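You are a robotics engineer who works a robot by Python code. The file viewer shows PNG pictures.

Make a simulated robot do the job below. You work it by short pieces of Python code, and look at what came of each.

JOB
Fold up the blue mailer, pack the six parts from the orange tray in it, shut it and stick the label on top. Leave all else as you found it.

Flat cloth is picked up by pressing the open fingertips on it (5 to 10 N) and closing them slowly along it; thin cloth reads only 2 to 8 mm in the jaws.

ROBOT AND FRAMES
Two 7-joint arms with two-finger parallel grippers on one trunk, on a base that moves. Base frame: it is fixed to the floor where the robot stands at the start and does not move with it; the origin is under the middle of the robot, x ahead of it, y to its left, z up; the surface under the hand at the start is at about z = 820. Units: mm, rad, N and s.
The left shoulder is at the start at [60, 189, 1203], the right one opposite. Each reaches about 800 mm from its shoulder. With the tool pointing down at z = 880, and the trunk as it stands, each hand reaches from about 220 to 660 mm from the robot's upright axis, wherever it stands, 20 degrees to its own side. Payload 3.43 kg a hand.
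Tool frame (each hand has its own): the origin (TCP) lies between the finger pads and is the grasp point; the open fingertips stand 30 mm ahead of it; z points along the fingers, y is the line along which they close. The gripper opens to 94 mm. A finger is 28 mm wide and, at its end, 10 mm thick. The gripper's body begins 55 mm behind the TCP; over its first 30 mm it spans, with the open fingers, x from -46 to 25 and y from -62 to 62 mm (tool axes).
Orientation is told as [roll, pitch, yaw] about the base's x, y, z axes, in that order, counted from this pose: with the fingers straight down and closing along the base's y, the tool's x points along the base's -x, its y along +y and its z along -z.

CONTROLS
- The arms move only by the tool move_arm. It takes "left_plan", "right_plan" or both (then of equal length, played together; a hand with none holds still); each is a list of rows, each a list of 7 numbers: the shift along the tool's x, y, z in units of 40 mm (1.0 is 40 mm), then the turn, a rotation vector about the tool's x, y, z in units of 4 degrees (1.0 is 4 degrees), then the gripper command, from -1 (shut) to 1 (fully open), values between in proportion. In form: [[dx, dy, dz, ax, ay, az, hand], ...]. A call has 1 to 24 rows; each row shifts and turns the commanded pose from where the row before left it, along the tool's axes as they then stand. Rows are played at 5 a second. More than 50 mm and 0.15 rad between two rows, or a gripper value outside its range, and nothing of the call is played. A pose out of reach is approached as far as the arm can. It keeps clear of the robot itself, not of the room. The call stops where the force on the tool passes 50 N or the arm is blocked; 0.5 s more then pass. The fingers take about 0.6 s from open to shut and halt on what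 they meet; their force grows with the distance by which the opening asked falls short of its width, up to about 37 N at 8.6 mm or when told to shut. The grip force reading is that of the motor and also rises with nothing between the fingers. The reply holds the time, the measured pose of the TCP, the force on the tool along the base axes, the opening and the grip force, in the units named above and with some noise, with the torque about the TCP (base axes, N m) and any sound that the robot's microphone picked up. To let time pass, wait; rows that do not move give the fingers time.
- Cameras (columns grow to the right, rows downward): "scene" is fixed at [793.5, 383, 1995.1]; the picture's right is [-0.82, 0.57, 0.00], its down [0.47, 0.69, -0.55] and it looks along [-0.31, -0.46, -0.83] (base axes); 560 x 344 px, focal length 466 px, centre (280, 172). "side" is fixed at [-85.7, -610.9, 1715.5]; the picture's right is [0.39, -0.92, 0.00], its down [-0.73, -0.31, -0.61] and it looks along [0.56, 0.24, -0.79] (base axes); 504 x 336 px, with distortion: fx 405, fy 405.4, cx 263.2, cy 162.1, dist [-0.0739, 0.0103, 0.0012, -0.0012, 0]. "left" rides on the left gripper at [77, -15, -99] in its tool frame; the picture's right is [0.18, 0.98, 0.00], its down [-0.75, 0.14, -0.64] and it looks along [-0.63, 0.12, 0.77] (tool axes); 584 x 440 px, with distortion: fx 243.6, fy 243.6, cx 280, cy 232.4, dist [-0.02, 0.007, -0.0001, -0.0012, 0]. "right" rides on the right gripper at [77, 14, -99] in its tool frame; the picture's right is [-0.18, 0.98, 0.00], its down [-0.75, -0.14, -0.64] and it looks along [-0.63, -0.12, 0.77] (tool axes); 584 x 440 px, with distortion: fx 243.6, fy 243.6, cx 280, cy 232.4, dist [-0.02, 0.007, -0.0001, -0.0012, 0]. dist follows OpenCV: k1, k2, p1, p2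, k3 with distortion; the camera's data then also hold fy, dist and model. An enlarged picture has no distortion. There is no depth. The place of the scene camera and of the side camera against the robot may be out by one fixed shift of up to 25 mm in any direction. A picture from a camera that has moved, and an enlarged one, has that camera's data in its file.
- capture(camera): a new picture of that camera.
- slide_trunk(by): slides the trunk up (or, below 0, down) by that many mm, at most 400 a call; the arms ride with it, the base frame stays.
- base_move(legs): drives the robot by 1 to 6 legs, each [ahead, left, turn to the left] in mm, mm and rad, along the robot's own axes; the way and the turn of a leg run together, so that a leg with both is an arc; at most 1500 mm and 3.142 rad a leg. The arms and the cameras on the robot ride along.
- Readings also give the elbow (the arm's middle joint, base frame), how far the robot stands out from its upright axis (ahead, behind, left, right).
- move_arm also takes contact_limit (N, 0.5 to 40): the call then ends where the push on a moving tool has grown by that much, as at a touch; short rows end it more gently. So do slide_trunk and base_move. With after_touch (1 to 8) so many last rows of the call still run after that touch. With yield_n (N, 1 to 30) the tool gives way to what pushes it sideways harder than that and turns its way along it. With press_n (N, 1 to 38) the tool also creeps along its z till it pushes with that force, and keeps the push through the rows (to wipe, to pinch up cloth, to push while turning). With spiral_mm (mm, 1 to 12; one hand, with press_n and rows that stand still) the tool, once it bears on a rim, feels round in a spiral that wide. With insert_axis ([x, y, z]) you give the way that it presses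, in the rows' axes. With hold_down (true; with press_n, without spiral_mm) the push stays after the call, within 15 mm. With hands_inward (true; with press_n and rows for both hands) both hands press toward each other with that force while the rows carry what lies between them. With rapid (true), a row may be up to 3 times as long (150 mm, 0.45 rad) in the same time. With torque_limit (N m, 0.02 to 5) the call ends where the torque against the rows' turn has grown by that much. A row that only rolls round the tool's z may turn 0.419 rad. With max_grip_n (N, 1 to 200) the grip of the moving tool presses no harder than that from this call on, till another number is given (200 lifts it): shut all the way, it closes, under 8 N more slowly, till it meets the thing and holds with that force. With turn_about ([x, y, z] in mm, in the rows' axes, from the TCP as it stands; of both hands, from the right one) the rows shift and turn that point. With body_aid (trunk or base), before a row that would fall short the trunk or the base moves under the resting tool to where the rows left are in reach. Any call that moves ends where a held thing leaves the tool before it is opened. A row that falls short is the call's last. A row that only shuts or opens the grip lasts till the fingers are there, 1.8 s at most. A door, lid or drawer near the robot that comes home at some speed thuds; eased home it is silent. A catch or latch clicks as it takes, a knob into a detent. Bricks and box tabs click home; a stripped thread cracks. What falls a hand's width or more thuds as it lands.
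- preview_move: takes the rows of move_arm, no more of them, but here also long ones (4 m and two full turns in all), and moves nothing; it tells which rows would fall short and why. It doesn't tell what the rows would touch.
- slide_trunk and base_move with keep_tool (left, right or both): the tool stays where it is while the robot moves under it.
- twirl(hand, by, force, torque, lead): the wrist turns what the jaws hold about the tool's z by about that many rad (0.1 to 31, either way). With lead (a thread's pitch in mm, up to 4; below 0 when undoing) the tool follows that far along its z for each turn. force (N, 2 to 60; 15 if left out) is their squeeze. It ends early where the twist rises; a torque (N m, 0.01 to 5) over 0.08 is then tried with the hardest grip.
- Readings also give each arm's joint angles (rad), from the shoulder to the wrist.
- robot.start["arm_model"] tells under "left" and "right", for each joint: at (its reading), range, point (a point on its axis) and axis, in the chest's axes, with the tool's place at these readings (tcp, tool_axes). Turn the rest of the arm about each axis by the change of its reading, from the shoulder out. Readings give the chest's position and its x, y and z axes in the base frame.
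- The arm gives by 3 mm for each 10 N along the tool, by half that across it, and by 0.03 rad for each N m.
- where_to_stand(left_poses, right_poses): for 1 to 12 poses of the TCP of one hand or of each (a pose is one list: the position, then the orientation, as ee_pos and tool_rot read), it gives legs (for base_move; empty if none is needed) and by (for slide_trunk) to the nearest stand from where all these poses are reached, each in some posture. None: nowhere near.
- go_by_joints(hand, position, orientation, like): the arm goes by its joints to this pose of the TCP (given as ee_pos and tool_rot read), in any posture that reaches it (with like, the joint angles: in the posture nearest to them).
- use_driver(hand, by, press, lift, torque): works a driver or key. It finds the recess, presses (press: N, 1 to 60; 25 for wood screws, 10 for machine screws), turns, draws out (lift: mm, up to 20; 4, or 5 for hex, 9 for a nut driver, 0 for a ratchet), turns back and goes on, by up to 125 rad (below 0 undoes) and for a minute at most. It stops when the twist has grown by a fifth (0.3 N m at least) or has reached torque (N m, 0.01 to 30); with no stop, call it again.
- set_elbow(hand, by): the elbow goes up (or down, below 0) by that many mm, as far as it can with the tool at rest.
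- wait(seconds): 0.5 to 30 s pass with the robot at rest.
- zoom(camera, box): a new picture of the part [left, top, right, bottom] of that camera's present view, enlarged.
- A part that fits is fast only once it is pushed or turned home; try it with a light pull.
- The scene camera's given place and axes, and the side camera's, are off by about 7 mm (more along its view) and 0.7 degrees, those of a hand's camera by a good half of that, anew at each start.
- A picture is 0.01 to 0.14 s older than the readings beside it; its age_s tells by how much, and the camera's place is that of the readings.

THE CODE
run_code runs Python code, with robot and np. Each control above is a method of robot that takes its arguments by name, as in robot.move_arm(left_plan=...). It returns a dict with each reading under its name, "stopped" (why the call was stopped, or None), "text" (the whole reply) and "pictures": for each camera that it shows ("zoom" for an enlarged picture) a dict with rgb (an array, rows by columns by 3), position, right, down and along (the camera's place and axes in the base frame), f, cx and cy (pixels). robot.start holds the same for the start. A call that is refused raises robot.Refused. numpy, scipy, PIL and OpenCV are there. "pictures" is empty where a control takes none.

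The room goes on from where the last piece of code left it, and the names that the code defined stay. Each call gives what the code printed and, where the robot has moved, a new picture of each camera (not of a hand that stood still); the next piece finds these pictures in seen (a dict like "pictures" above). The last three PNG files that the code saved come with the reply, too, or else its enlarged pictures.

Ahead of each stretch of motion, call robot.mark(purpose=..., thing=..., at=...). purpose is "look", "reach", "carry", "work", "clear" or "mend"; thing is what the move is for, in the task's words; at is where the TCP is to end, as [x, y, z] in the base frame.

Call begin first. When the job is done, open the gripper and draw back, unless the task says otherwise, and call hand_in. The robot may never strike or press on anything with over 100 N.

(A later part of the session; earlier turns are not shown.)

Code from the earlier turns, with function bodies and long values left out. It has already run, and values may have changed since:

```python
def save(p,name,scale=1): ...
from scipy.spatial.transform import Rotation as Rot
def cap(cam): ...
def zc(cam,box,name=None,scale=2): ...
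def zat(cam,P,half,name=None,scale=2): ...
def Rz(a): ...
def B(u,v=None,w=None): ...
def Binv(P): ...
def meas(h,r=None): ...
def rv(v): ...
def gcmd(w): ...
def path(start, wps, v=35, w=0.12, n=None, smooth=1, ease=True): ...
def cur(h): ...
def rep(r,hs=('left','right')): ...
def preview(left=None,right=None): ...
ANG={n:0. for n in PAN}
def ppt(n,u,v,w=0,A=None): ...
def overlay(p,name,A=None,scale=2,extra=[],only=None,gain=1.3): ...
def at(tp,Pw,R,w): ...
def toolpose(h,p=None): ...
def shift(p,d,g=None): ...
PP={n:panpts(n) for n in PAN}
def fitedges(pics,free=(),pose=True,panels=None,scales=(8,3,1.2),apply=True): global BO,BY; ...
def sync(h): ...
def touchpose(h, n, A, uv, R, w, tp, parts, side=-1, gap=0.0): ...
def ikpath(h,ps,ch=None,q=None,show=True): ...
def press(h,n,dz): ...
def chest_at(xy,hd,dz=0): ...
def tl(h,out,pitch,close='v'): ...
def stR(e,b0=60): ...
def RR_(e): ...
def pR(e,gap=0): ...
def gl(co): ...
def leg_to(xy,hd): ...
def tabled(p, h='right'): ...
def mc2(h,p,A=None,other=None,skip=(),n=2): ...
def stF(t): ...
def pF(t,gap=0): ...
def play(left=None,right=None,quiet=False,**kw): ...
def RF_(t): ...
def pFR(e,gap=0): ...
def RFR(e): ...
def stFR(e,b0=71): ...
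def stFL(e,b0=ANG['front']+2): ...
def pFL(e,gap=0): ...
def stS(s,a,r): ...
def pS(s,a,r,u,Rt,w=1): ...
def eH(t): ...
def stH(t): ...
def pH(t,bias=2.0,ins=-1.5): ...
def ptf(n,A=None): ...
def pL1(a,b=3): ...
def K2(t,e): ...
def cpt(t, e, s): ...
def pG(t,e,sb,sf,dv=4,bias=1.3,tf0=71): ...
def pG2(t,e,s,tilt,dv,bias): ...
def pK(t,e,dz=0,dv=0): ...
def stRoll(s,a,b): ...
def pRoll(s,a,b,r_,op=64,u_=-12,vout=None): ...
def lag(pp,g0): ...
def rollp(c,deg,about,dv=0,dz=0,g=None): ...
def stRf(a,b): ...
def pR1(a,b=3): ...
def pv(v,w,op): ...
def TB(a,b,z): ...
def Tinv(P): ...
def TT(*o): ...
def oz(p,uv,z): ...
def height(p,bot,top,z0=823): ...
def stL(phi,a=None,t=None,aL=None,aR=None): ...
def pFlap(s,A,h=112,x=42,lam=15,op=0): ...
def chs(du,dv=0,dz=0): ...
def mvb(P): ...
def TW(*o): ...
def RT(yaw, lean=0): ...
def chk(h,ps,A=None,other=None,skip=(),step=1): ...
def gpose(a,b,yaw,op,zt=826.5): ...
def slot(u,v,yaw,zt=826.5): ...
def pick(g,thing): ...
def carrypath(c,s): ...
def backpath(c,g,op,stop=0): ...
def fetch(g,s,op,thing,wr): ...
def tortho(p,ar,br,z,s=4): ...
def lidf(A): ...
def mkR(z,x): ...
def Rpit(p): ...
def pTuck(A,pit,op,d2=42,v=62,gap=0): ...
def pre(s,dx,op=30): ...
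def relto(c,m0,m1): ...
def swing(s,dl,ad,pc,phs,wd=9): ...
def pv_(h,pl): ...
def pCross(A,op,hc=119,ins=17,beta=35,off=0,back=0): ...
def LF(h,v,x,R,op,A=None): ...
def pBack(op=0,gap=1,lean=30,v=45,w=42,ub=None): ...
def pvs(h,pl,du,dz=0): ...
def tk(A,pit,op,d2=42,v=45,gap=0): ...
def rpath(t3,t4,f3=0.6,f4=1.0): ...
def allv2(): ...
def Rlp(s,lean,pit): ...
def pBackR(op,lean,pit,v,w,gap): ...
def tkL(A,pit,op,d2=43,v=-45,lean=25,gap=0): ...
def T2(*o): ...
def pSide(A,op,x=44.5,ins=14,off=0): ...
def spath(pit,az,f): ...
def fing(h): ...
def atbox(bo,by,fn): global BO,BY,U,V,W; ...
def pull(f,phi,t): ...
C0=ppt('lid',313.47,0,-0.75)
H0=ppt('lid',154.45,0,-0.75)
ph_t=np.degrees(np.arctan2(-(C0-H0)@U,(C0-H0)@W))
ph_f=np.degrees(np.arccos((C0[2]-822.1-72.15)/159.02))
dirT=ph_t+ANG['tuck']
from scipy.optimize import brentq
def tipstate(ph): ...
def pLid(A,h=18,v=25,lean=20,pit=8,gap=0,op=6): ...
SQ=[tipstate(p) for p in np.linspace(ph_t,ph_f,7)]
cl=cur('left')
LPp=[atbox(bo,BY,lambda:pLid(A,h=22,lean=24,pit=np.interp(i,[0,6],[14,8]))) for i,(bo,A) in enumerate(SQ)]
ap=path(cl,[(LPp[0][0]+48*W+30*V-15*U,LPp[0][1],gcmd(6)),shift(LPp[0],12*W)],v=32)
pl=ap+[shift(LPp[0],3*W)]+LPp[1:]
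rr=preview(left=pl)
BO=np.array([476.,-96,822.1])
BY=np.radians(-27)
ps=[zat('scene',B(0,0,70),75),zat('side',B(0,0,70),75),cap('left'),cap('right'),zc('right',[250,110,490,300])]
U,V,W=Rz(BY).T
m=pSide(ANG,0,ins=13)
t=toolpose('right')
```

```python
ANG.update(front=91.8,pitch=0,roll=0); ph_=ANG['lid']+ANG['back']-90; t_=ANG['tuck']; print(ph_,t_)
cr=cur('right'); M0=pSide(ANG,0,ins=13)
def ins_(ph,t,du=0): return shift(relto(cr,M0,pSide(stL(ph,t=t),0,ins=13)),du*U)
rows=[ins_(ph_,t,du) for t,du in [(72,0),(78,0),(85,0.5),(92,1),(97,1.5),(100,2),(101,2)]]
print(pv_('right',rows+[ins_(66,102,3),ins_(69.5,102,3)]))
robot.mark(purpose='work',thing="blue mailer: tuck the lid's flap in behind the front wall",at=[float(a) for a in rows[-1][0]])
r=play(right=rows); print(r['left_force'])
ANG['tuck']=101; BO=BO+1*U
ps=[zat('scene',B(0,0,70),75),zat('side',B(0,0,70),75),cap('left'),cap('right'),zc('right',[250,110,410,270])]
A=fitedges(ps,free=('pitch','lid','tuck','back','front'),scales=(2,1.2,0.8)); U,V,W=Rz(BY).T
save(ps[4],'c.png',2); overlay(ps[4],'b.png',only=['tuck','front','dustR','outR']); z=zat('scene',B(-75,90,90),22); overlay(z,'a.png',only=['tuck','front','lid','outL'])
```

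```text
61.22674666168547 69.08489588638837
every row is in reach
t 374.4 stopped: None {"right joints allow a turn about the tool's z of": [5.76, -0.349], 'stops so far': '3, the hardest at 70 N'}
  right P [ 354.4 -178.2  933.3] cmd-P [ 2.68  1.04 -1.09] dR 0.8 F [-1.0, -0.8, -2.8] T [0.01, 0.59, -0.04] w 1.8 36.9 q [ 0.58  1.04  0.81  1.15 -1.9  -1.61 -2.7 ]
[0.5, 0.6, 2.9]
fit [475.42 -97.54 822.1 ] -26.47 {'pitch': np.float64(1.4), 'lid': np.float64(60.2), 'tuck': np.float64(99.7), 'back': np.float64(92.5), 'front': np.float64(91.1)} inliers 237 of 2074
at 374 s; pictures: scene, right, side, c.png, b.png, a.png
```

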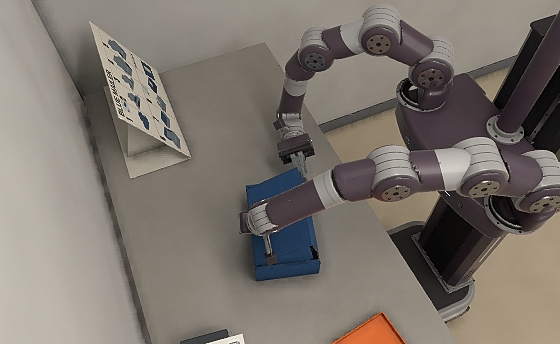

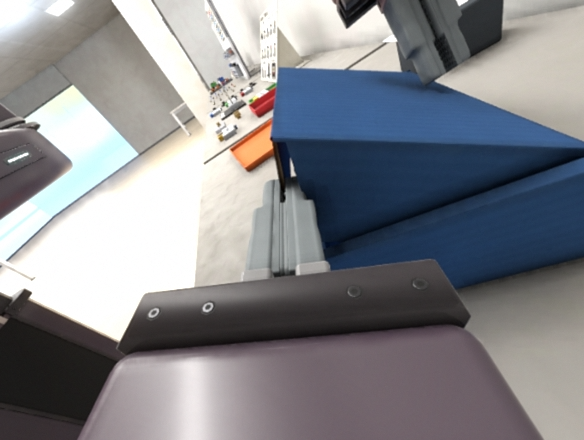

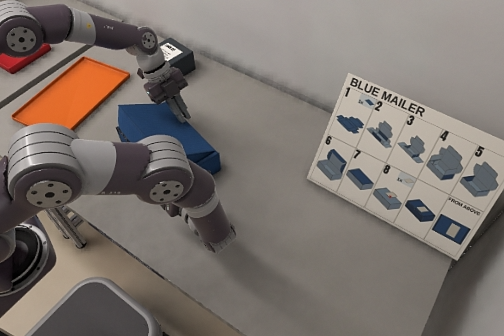

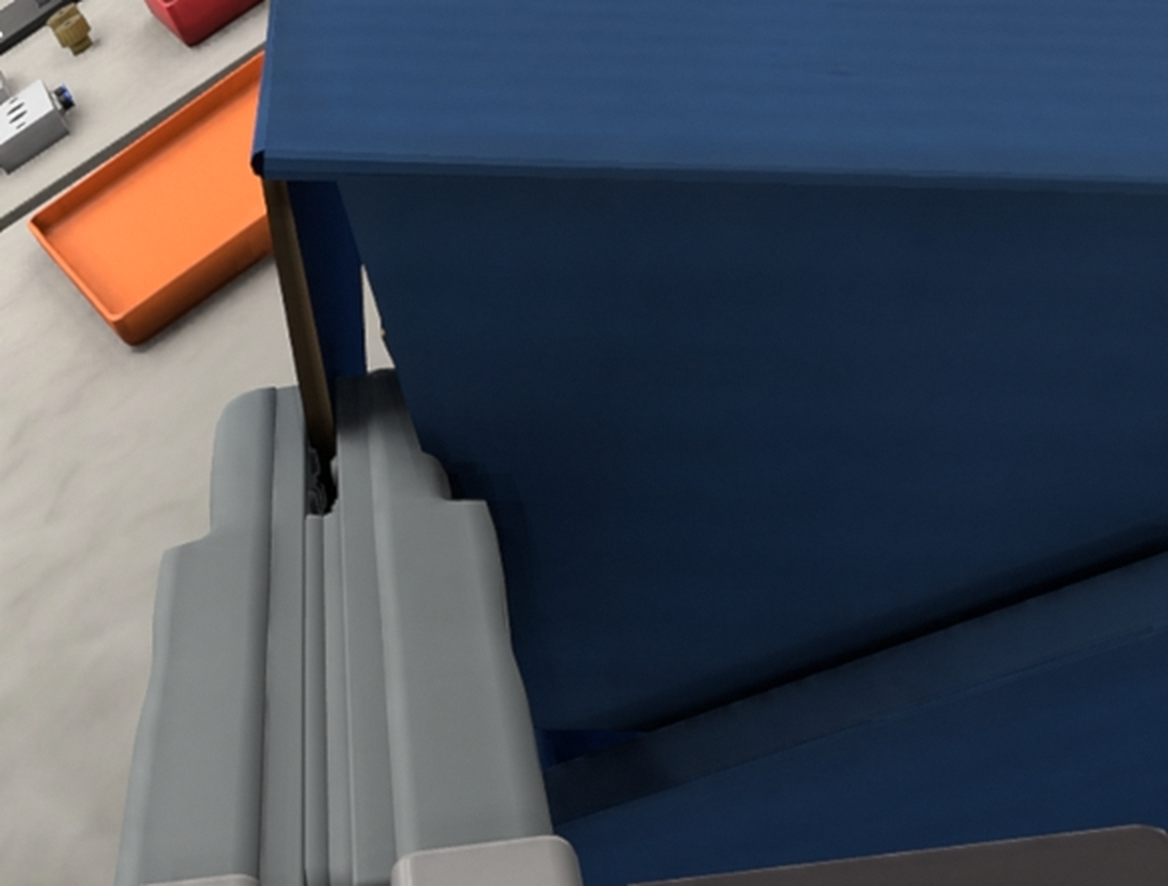

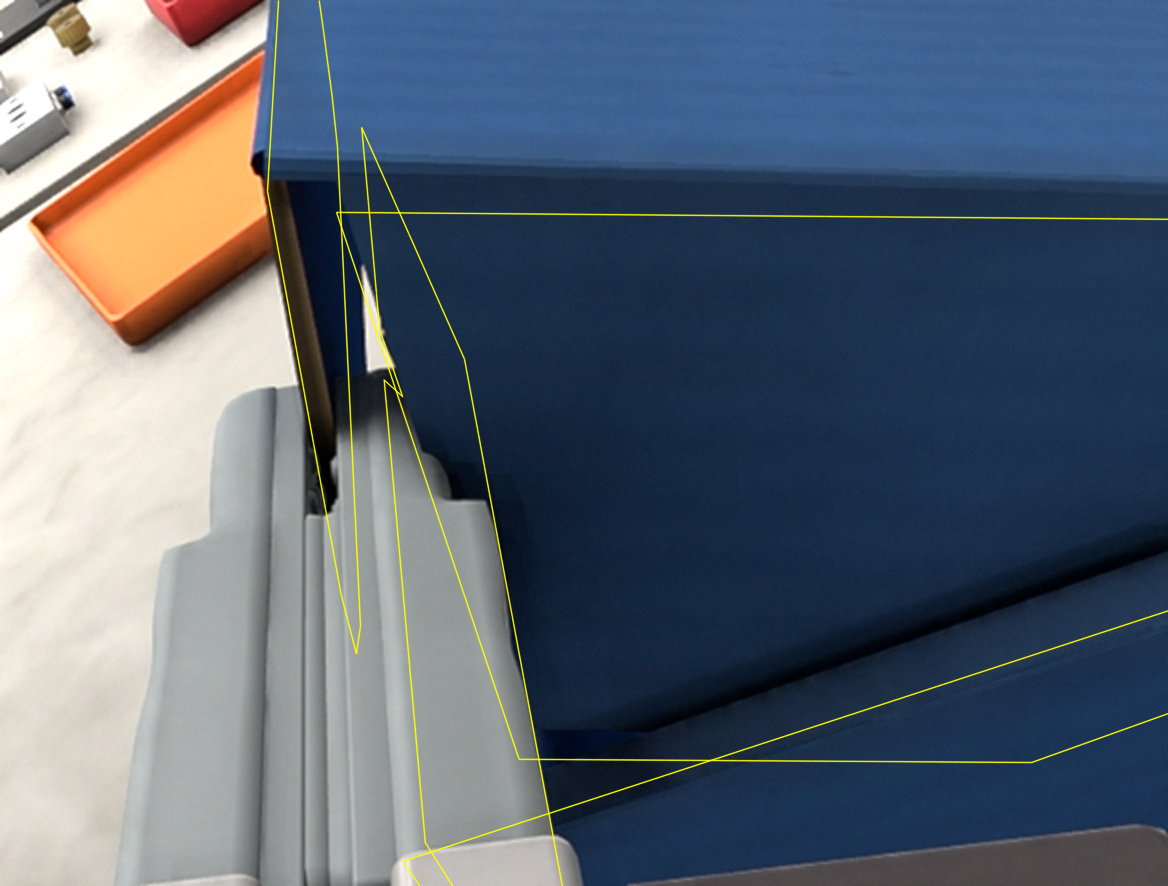

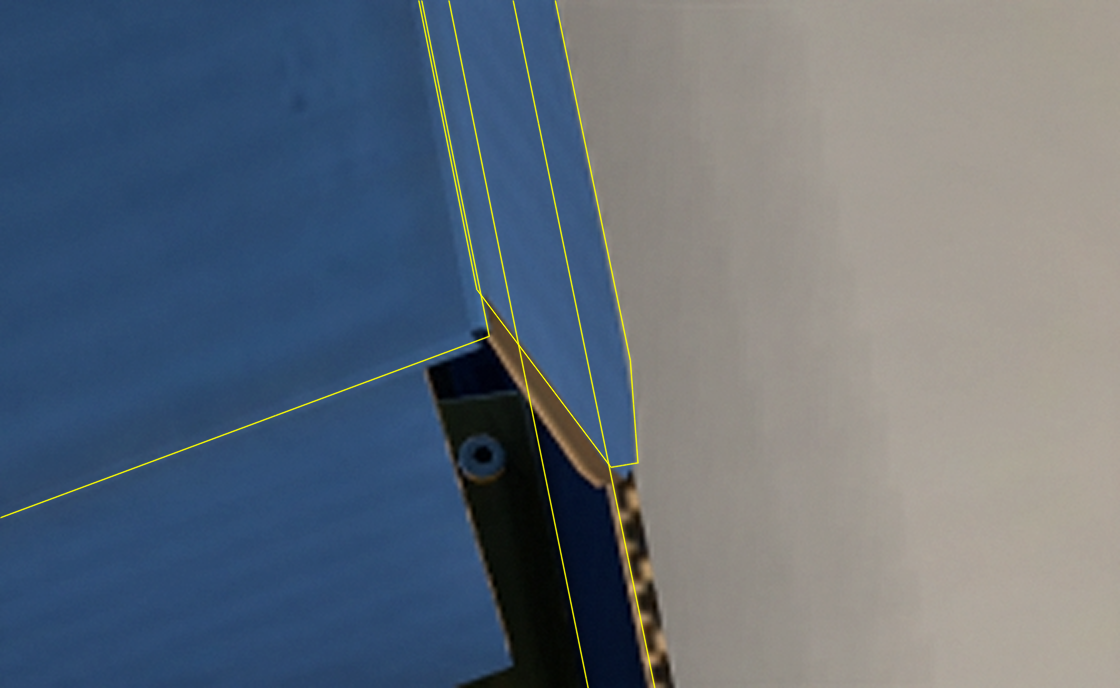

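```python
cl=cur('left'); cr=cur('right')
r=play(left=[shift(cl,-z*W) for z in (1.5,3.5,5.5,6.5,6.5,6.5)]); print(r['right_force'],r['right_ft_torque'])
z0=zat('scene',B(-75,90,90),22); save(z0,'a.png',2)
if r['left_force'][2]>10:
    cl=cur('left')
    r=play(left=[shift(cl,d*U) for d in (1,2.5,4,5.5,6,6,6)],right=[shift(cr,d*U) for d in (1,2.5,4,5.5,6,6,6)])
    z1=zat('scene',B(-75,90,90),22); save(z1,'b.png',2)
    save(zat('scene',B(70,110,60),22),'c.png',2)
```

```text
t 375.7 stopped: None {'left_mean force': [-1.58, 3.82, 13.91], 'right_mean force': [0.63, -2.15, -5.54], "left joints allow a turn about the tool's z of": [4.363, -1.745], 'stops so far': '3, the hardest at 70 N'}
  left P [ 549.8 -106.9  938.8] cmd-P [-0.78  0.61 -5.27] dR 0.3 F [-1.6, 4.8, 13.2] T [0.17, 0.15, -0.03] w 7.2 0.5 q [-0.33  1.17  0.21  0.82 -2.59 -0.86  1.25]
[0.2, -1.5, -5.7] [-0.04, 0.62, -0.07]
t 377.2 stopped: None {'left_mean force': [-1.55, 2.62, 13.05], 'right_mean force': [-3.84, -1.69, -2.39], "left joints allow a turn about the tool's z of": [4.363, -1.745], "right joints allow a turn about the tool's z of": [5.76, -0.349], 'stops so far': '3, the hardest at 70 N'}
  left P [ 554.5 -107.9  937.8] cmd-P [-0.1  -1.07 -4.27] dR 0.3 F [-1.8, 2.0, 13.3] T [0.08, 0.17, 0.0] w 7.0 0.6 q [-0.32  1.2   0.18  0.79 -2.6  -0.88  1.27]
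  right P [ 359.3 -181.7  931.5] cmd-P [3.15 1.87 0.71] dR 0.6 F [-3.5, -2.3, -2.5] T [-0.07, 0.45, 0.04] w 1.8 36.7 q [ 0.57  1.06  0.79  1.12 -1.9  -1.61 -2.68]
at 377 s; pictures: scene, right, left, side, a.png, b.png, c.png
```

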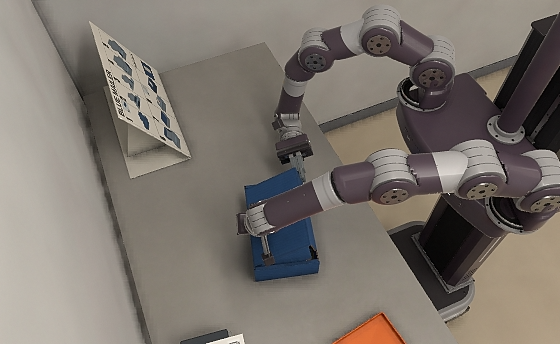

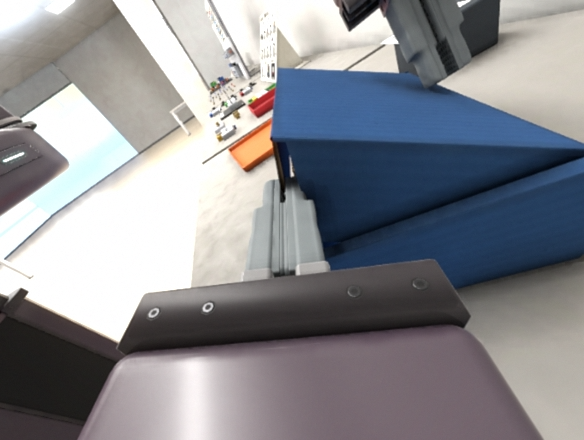

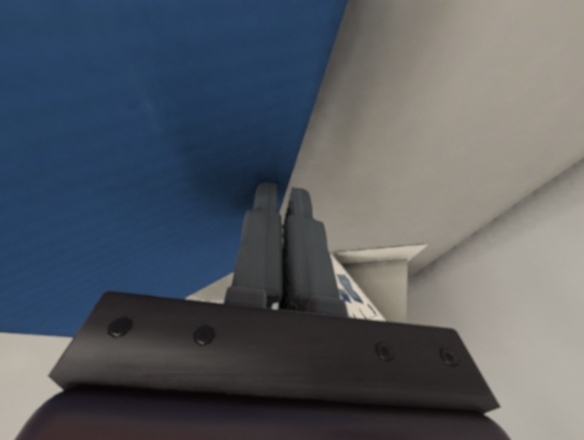

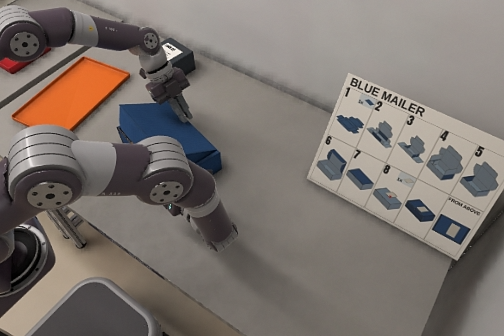

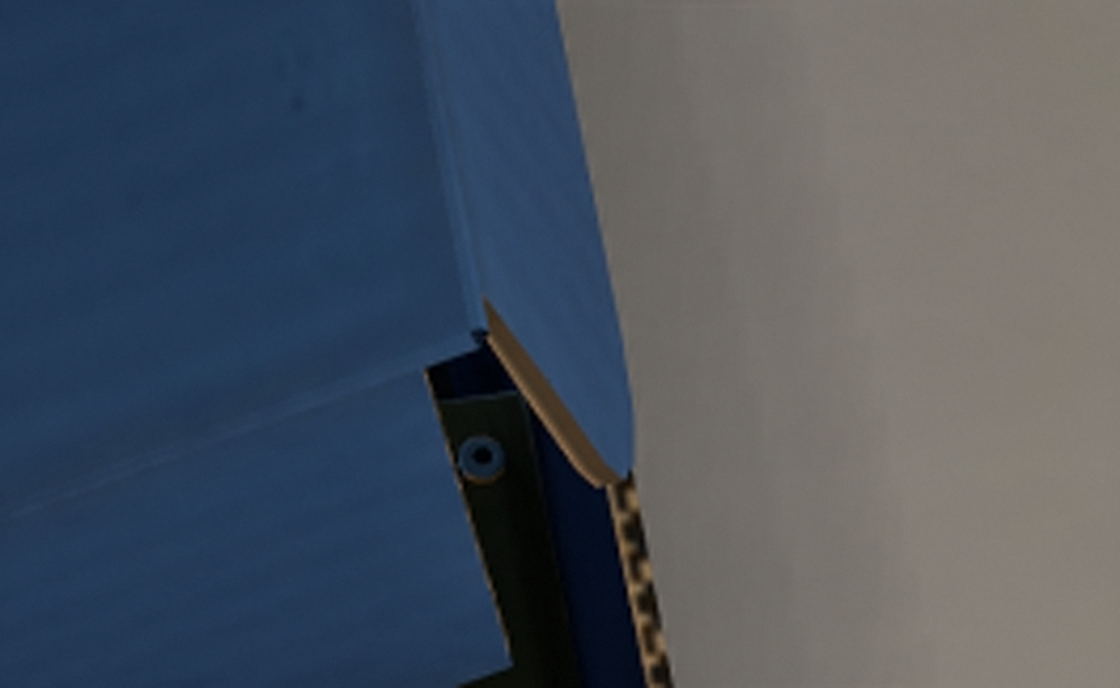

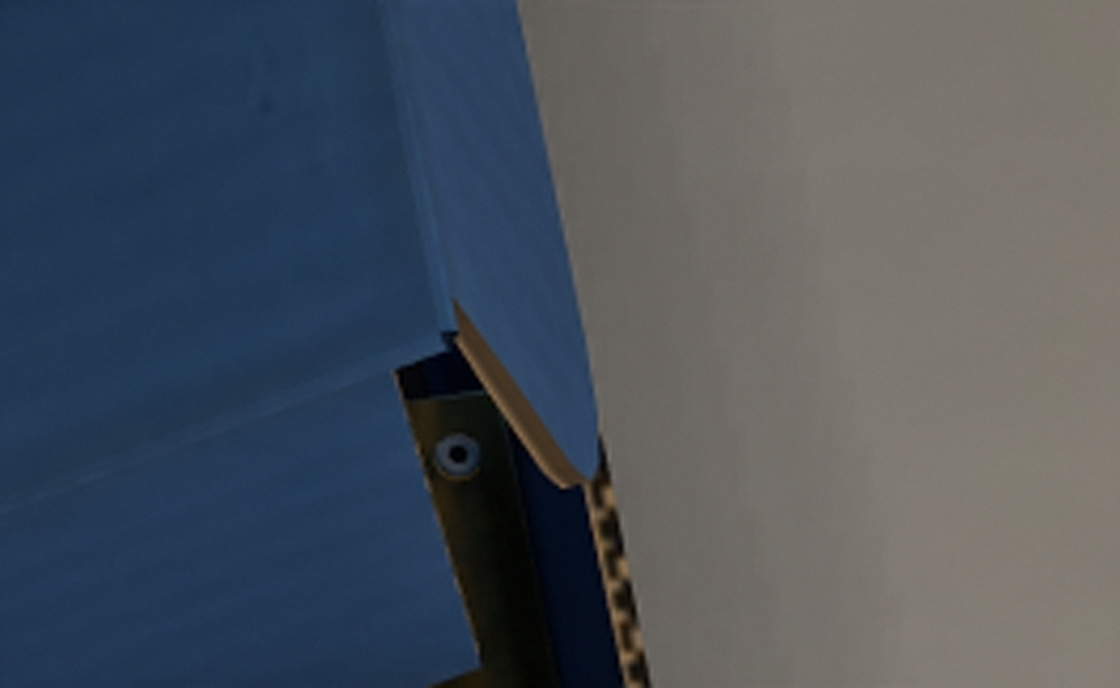

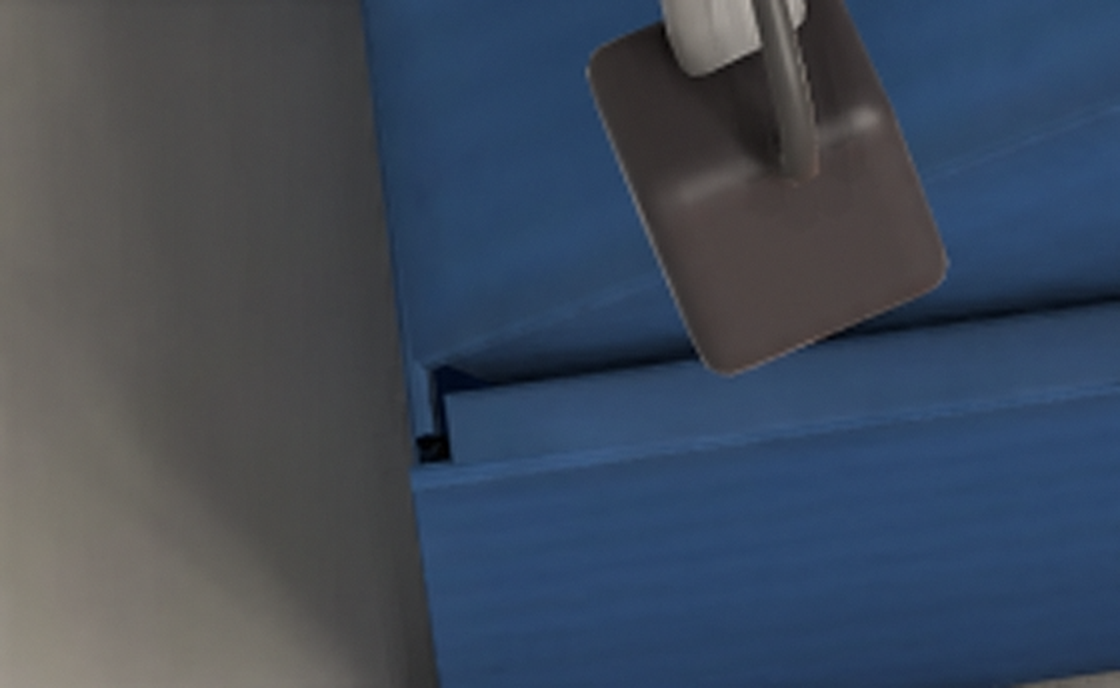

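```python
cl=cur('left'); cr=cur('right'); print(Binv(cr[0]))
Cc=cr[0]+cr[1]@[43.5,0,0]
def rollv(p,deg,about): Rr=rv(-V*np.radians(deg)); return (about+Rr@(p[0]-about),Rr@p[1],p[2])
q=rollv(cr,5,Cc); print((q[0]-cr[0])@U)
ds=[(0,2,0),(0,4,0),(0,5,0),(1,5,0.2),(2.5,5,0.5),(4,5,0.8),(5,5,1),(5,5,1),(5,5,1)]
r=play(left=[shift(cl,d*U-z*W) for d,z,a in ds],right=[shift(rollv(cr,a,Cc),d*U) for d,z,a in ds])
z1=zc('scene',[296,240,340,267],'b.png',2); save(zat('scene',B(-75,90,90),22),'a.png',2)
```

```text
[ -64.46 -124.02  110.11]
3.672523856302582
t 379.1 stopped: None {'left_mean force': [-0.63, 3.97, 17.14], 'right_mean force': [-3.72, -4.59, -4.87], "left joints allow a turn about the tool's z of": [4.363, -1.745], "right joints allow a turn about the tool's z of": [5.76, -0.349], 'stops so far': '3, the hardest at 70 N'}
  left P [ 561.2 -110.6  936.9] cmd-P [-2.33 -0.6  -8.37] dR 0.2 F [-0.3, 3.8, 16.6] T [0.21, 0.16, -0.03] w 6.9 0.0 q [-0.32  1.24  0.15  0.74 -2.61 -0.91  1.29]
  right P [ 363.2 -182.9  931.2] cmd-P [4.38 0.51 0.79] dR 0.8 F [-3.0, -4.4, -5.1] T [0.12, 0.66, -0.04] w 1.8 37.2 q [ 0.57  1.07  0.78  1.11 -1.89 -1.62 -2.68]
at 379 s; pictures: scene, right, left, side, b.png, a.png
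```

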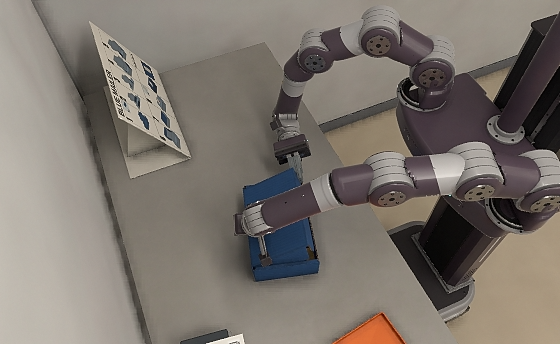

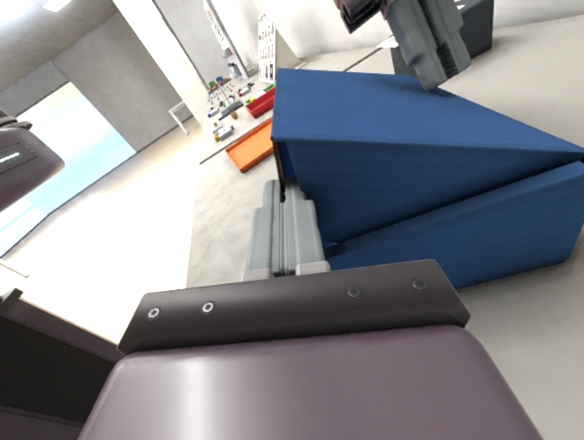

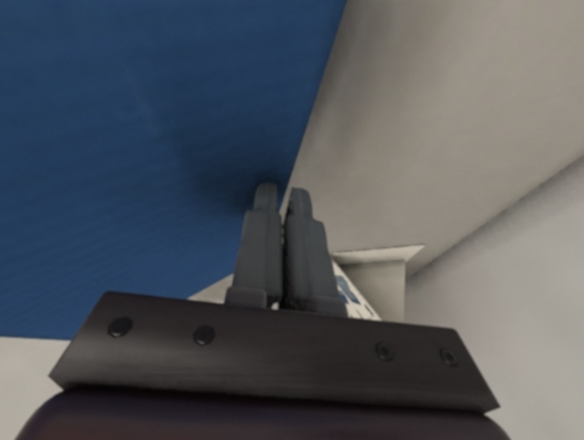

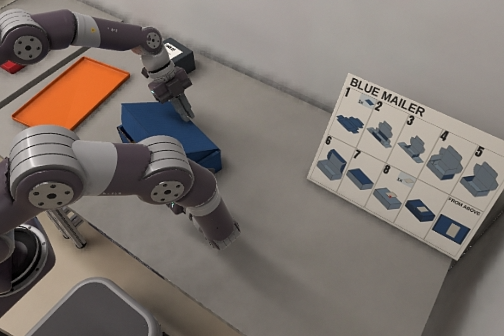

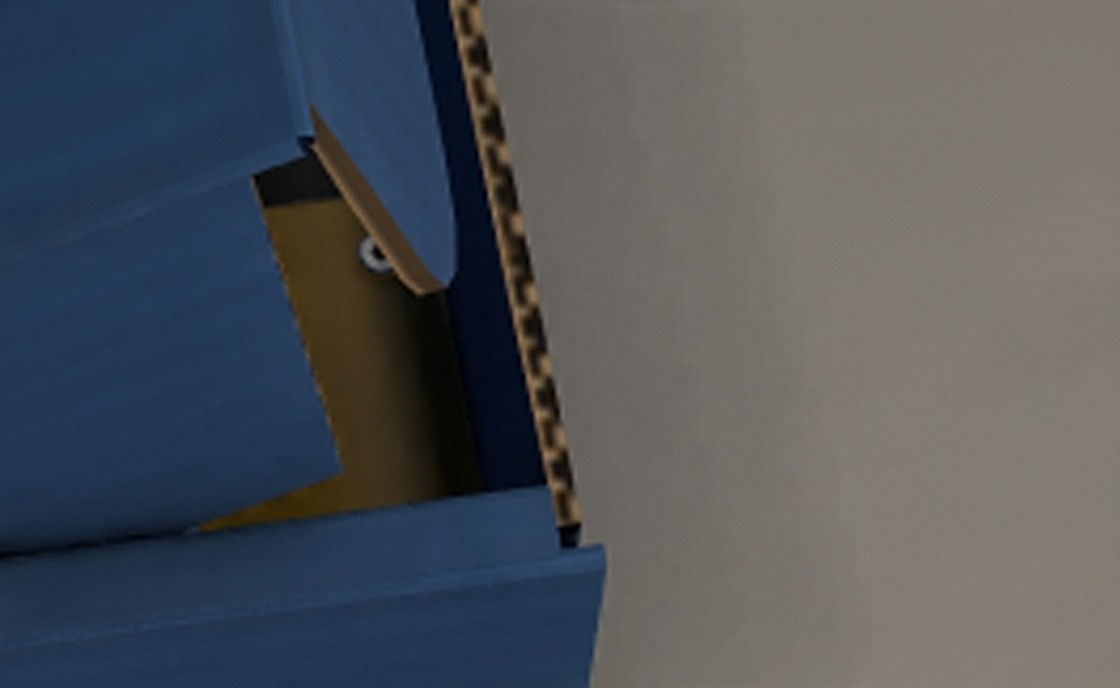

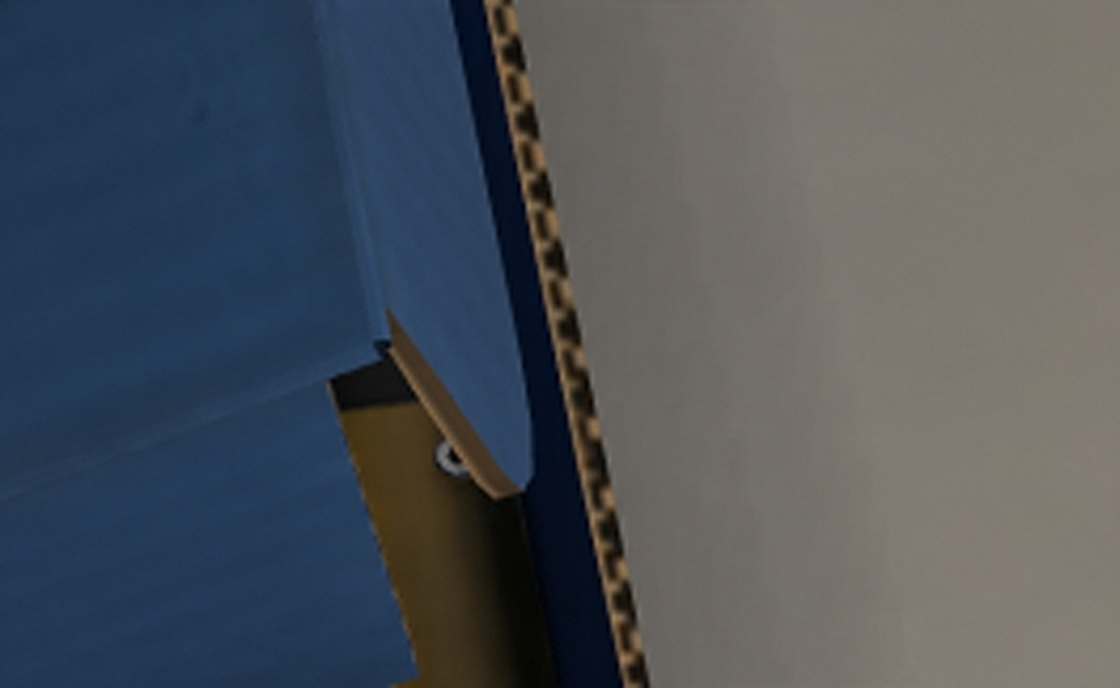

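```python
cl=cur('left'); cr=cur('right'); t=toolpose('right'); Cc=t[0]+t[1]@[43.5,0,0]; print(Binv(Cc))
ph_=np.degrees(np.arccos((Cc[2]-822.1-72.2)/159)); Hh=Cc+159*(np.sin(np.radians(ph_))*U-np.cos(np.radians(ph_))*W); print(ph_,Binv(Hh))
def low(p):
    d=cr[0]-t[0]; return min((p[0]-d+p[1]@[-14,y,0])[2] for y in (-16,16))-822.1
st_=[1,2.6,4.2,5.6,6.5,6.5,6.5]
rows=[rollv(cr,a,Hh) for a in st_]; print([round(low(p),1) for p in rows]); print(pv_('right',rows))
r=play(left=[shift(cl,-0.25*a*W) for a in st_],right=rows)
save(zat('scene',B(-75,90,90),22),'a.png',2); zc('right',[250,110,410,270],'b.png',2); print(Binv(toolpose('right')[0]))
```

```text
[ -48.91 -126.59  150.98]
60.29936886385377 [  89.2  -126.59   72.2 ]
[np.float64(89.1), np.float64(85.3), np.float64(81.4), np.float64(78.1), np.float64(75.9), np.float64(75.9), np.float64(75.9)]
every row is in reach
t 380.6 stopped: None {'left_mean force': [-0.71, 3.78, 16.61], 'right_mean force': [-3.95, -4.81, -2.94], "left joints allow a turn about the tool's z of": [4.363, -1.745], "right joints allow a turn about the tool's z of": [5.934, -0.175], 'stops so far': '3, the hardest at 70 N'}
  left P [ 560.2 -112.8  934. ] cmd-P [-1.33  1.6  -7.1 ] dR 0.2 F [0.8, 4.2, 16.1] T [0.19, 0.12, -0.02] w 6.7 0.2 q [-0.32  1.24  0.16  0.74 -2.61 -0.9   1.28]
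  right P [ 360.7 -181.8  914.5] cmd-P [3.91 0.89 0.51] dR 0.6 F [-3.9, -4.7, -3.1] T [-0.19, 0.61, -0.07] w 1.8 36.5 q [ 0.57  1.13  0.79  1.05 -1.89 -1.61 -2.8 ]
[ -64.15 -126.02   93.5 ]
at 381 s; pictures: scene, right, side, a.png, b.png
```

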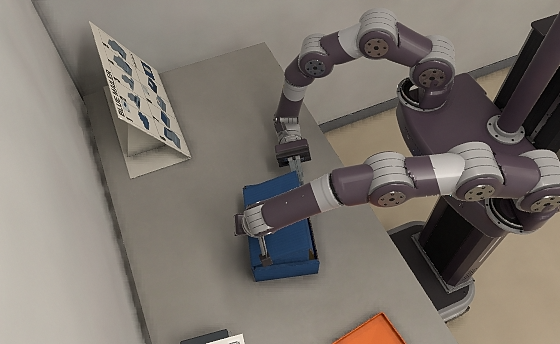

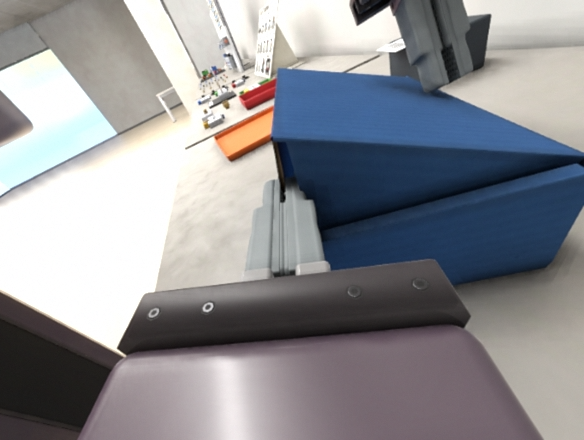

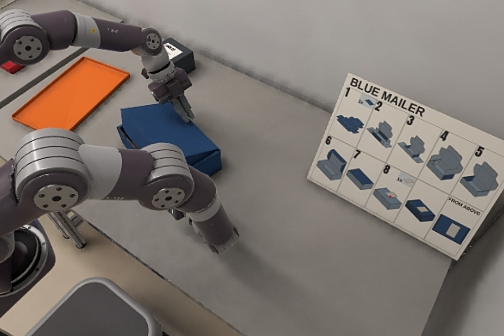

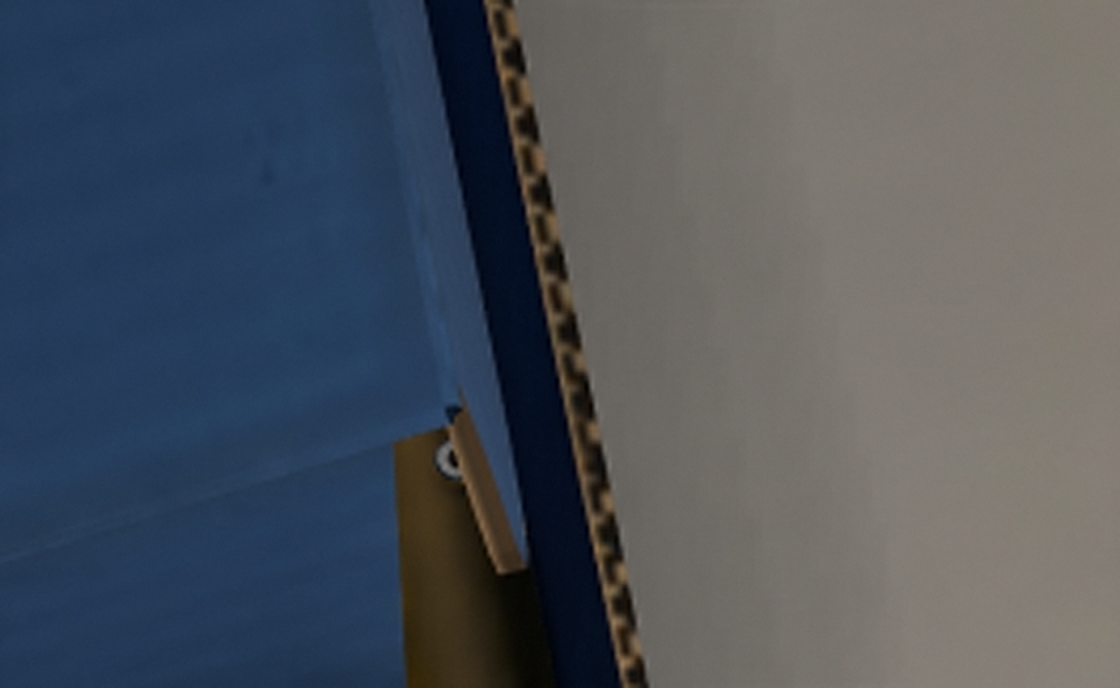

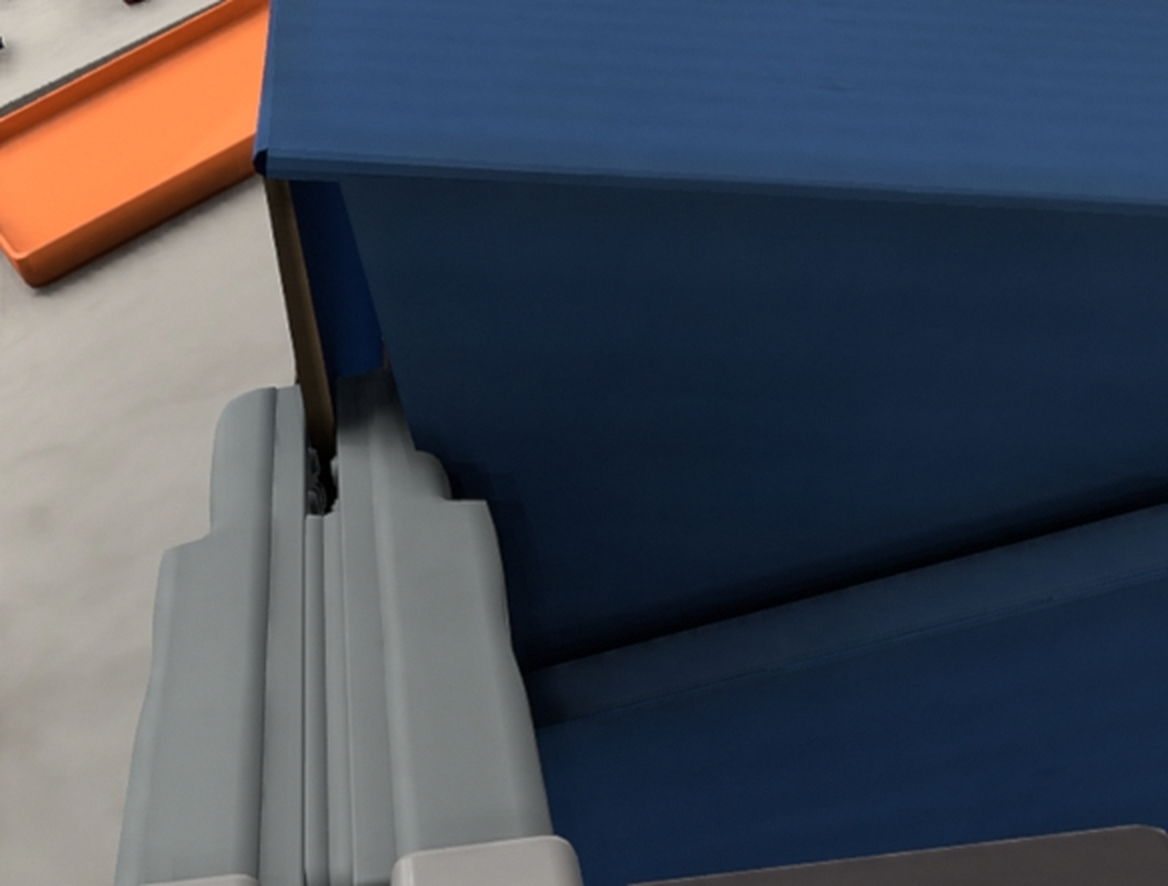

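```python
import inspect
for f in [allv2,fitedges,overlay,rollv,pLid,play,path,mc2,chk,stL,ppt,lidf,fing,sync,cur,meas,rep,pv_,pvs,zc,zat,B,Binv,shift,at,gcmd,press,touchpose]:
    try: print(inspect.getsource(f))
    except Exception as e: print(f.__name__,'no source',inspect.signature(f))
print(ANG,BO,BY)
```

```text
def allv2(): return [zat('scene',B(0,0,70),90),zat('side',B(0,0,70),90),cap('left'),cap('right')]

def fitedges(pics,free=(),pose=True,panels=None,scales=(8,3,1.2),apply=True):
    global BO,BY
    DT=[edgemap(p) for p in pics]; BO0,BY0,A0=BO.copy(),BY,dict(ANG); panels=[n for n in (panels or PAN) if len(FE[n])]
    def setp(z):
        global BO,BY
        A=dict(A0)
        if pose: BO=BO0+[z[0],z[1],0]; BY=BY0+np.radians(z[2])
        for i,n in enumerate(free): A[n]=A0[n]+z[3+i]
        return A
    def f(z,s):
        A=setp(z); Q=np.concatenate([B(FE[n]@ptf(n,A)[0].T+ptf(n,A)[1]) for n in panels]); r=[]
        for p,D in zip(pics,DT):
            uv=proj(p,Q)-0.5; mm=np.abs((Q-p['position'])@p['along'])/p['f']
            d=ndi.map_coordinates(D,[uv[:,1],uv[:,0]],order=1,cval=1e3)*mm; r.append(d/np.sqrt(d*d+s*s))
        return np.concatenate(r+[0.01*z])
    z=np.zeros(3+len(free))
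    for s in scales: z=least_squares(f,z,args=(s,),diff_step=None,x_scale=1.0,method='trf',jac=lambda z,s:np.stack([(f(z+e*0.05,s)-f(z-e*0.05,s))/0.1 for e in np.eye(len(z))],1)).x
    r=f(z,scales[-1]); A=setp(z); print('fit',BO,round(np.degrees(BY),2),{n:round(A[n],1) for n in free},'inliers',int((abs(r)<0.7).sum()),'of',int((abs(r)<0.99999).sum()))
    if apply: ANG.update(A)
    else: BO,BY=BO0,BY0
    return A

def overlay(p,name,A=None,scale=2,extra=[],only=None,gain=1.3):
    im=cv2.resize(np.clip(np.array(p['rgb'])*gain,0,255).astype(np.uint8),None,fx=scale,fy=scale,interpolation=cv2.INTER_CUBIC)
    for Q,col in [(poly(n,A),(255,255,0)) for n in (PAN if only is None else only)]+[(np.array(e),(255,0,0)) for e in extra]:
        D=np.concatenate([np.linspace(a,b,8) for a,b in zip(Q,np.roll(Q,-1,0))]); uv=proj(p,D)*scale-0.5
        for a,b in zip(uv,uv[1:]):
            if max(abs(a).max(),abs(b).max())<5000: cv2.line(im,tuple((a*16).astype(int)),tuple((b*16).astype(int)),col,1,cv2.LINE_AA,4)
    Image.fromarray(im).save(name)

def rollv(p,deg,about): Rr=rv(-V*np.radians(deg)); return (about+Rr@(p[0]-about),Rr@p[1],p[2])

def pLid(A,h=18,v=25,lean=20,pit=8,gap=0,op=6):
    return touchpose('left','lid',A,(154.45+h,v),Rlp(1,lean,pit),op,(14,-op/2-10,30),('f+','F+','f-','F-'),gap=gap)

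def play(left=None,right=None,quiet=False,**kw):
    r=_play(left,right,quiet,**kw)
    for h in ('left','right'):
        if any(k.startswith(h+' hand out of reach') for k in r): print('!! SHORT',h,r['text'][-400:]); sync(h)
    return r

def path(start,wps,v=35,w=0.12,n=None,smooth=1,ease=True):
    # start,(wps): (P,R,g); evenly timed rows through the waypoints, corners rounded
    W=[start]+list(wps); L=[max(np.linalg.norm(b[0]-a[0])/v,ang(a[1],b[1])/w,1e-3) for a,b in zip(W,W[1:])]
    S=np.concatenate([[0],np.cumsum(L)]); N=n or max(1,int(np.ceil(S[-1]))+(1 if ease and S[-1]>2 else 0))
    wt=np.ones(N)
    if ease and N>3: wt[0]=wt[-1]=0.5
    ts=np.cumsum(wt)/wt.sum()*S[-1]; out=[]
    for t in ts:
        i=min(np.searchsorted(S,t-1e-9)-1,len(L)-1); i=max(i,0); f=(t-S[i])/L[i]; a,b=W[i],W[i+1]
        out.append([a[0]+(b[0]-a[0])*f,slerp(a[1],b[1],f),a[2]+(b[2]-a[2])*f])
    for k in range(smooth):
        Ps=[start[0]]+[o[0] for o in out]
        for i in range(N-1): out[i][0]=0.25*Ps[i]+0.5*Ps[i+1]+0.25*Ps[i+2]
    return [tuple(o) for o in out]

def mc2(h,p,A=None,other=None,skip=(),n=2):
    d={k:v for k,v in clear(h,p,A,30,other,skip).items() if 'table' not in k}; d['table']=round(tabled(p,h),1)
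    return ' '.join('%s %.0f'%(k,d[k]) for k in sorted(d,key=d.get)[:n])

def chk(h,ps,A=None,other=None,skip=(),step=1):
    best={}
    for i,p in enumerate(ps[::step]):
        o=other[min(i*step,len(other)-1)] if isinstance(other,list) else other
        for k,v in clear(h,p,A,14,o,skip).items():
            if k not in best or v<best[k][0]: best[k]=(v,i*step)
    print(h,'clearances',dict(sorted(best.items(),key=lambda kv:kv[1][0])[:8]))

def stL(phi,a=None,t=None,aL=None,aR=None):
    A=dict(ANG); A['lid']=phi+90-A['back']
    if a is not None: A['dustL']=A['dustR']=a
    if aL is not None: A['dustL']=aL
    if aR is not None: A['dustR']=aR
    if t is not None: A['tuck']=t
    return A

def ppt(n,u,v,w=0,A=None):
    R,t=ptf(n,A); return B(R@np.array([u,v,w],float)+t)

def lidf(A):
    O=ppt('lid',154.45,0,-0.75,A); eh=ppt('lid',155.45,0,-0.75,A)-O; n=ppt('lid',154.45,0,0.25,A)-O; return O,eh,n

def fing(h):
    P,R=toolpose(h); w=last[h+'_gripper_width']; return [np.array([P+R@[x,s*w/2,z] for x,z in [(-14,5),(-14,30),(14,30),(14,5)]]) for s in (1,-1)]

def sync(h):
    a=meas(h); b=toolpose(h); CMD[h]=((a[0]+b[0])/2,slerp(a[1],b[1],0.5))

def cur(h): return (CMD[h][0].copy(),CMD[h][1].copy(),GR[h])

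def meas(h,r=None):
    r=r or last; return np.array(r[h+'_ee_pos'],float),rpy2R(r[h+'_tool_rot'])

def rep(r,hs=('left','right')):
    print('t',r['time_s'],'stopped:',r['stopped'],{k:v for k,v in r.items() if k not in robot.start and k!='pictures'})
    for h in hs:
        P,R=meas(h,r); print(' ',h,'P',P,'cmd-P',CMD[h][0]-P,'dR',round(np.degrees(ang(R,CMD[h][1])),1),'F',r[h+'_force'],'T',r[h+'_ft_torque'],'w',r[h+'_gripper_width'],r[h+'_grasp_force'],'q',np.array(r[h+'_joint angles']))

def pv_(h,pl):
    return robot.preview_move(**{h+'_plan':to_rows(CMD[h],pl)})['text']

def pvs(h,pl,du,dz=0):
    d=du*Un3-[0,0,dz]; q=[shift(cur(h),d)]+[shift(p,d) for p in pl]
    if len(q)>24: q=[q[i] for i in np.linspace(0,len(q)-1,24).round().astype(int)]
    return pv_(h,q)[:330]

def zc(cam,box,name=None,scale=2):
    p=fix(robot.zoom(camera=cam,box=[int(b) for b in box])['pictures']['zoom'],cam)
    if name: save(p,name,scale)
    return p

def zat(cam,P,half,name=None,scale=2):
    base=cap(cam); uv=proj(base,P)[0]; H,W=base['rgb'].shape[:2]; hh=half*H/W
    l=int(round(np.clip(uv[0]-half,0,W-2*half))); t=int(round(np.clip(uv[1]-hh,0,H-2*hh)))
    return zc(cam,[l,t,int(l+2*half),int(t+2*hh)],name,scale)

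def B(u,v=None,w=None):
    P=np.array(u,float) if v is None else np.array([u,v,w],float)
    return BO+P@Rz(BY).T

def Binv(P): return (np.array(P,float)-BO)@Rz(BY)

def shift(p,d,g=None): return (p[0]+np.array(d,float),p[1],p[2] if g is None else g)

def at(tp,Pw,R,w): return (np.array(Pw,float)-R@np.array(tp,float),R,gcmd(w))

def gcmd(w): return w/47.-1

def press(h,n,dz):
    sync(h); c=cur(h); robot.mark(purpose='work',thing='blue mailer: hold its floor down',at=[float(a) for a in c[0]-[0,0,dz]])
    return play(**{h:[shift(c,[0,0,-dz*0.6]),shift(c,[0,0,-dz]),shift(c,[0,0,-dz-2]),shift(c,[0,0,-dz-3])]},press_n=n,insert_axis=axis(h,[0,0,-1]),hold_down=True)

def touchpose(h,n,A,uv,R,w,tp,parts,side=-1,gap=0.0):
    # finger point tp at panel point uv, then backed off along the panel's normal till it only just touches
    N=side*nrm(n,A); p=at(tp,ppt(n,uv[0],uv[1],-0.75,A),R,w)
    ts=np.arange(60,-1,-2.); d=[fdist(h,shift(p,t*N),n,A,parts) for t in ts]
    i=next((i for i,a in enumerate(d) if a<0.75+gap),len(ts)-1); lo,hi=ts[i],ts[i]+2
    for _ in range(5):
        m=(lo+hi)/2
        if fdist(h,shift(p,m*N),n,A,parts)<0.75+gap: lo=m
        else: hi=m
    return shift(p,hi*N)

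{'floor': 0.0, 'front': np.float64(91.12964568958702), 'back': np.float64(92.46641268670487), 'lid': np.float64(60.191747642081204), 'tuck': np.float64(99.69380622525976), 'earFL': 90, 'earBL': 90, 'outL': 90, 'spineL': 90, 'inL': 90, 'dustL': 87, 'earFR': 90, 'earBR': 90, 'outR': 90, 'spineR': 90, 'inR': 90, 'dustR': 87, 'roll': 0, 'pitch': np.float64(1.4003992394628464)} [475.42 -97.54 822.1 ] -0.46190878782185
at 381 s; pictures: none, as the robot has not moved
```

```python
pics=allv2()
ANG['back']=87.; ANG['lid']=67+90-87; ANG['pitch']=0; ANG['tuck']=101; BO=np.array([478,-99,822.1])
A=fitedges(pics,free=('front','back','lid','tuck'),scales=(3,1.2))
print('phi',ANG['lid']+ANG['back']-90)
for v in (-100,0,100): print(v,Binv(ppt('tuck',154.45+159+67,v)))
overlay(pics[0],'a.png',extra=fing('right')+fing('left'))
overlay(pics[1],'b.png',extra=fing('right')+fing('left'))
overlay(pics[3],'c.png',extra=fing('right'))
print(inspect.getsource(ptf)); print({k:(np.array(PP[k]).round(1).tolist() if k in ('lid','tuck','front','dustL','dustR') else None) for k in PP} if isinstance(PP,dict) else PP)
```

```text
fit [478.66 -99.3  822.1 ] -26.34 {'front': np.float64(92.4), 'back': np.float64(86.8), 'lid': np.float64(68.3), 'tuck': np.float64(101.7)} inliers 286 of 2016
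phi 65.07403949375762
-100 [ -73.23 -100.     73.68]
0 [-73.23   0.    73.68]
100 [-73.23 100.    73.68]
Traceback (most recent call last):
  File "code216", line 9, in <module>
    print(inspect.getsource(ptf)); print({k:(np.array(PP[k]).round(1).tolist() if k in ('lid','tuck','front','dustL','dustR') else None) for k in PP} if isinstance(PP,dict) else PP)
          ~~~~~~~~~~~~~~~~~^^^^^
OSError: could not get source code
at 381 s; pictures: a.png, b.png, c.png
```

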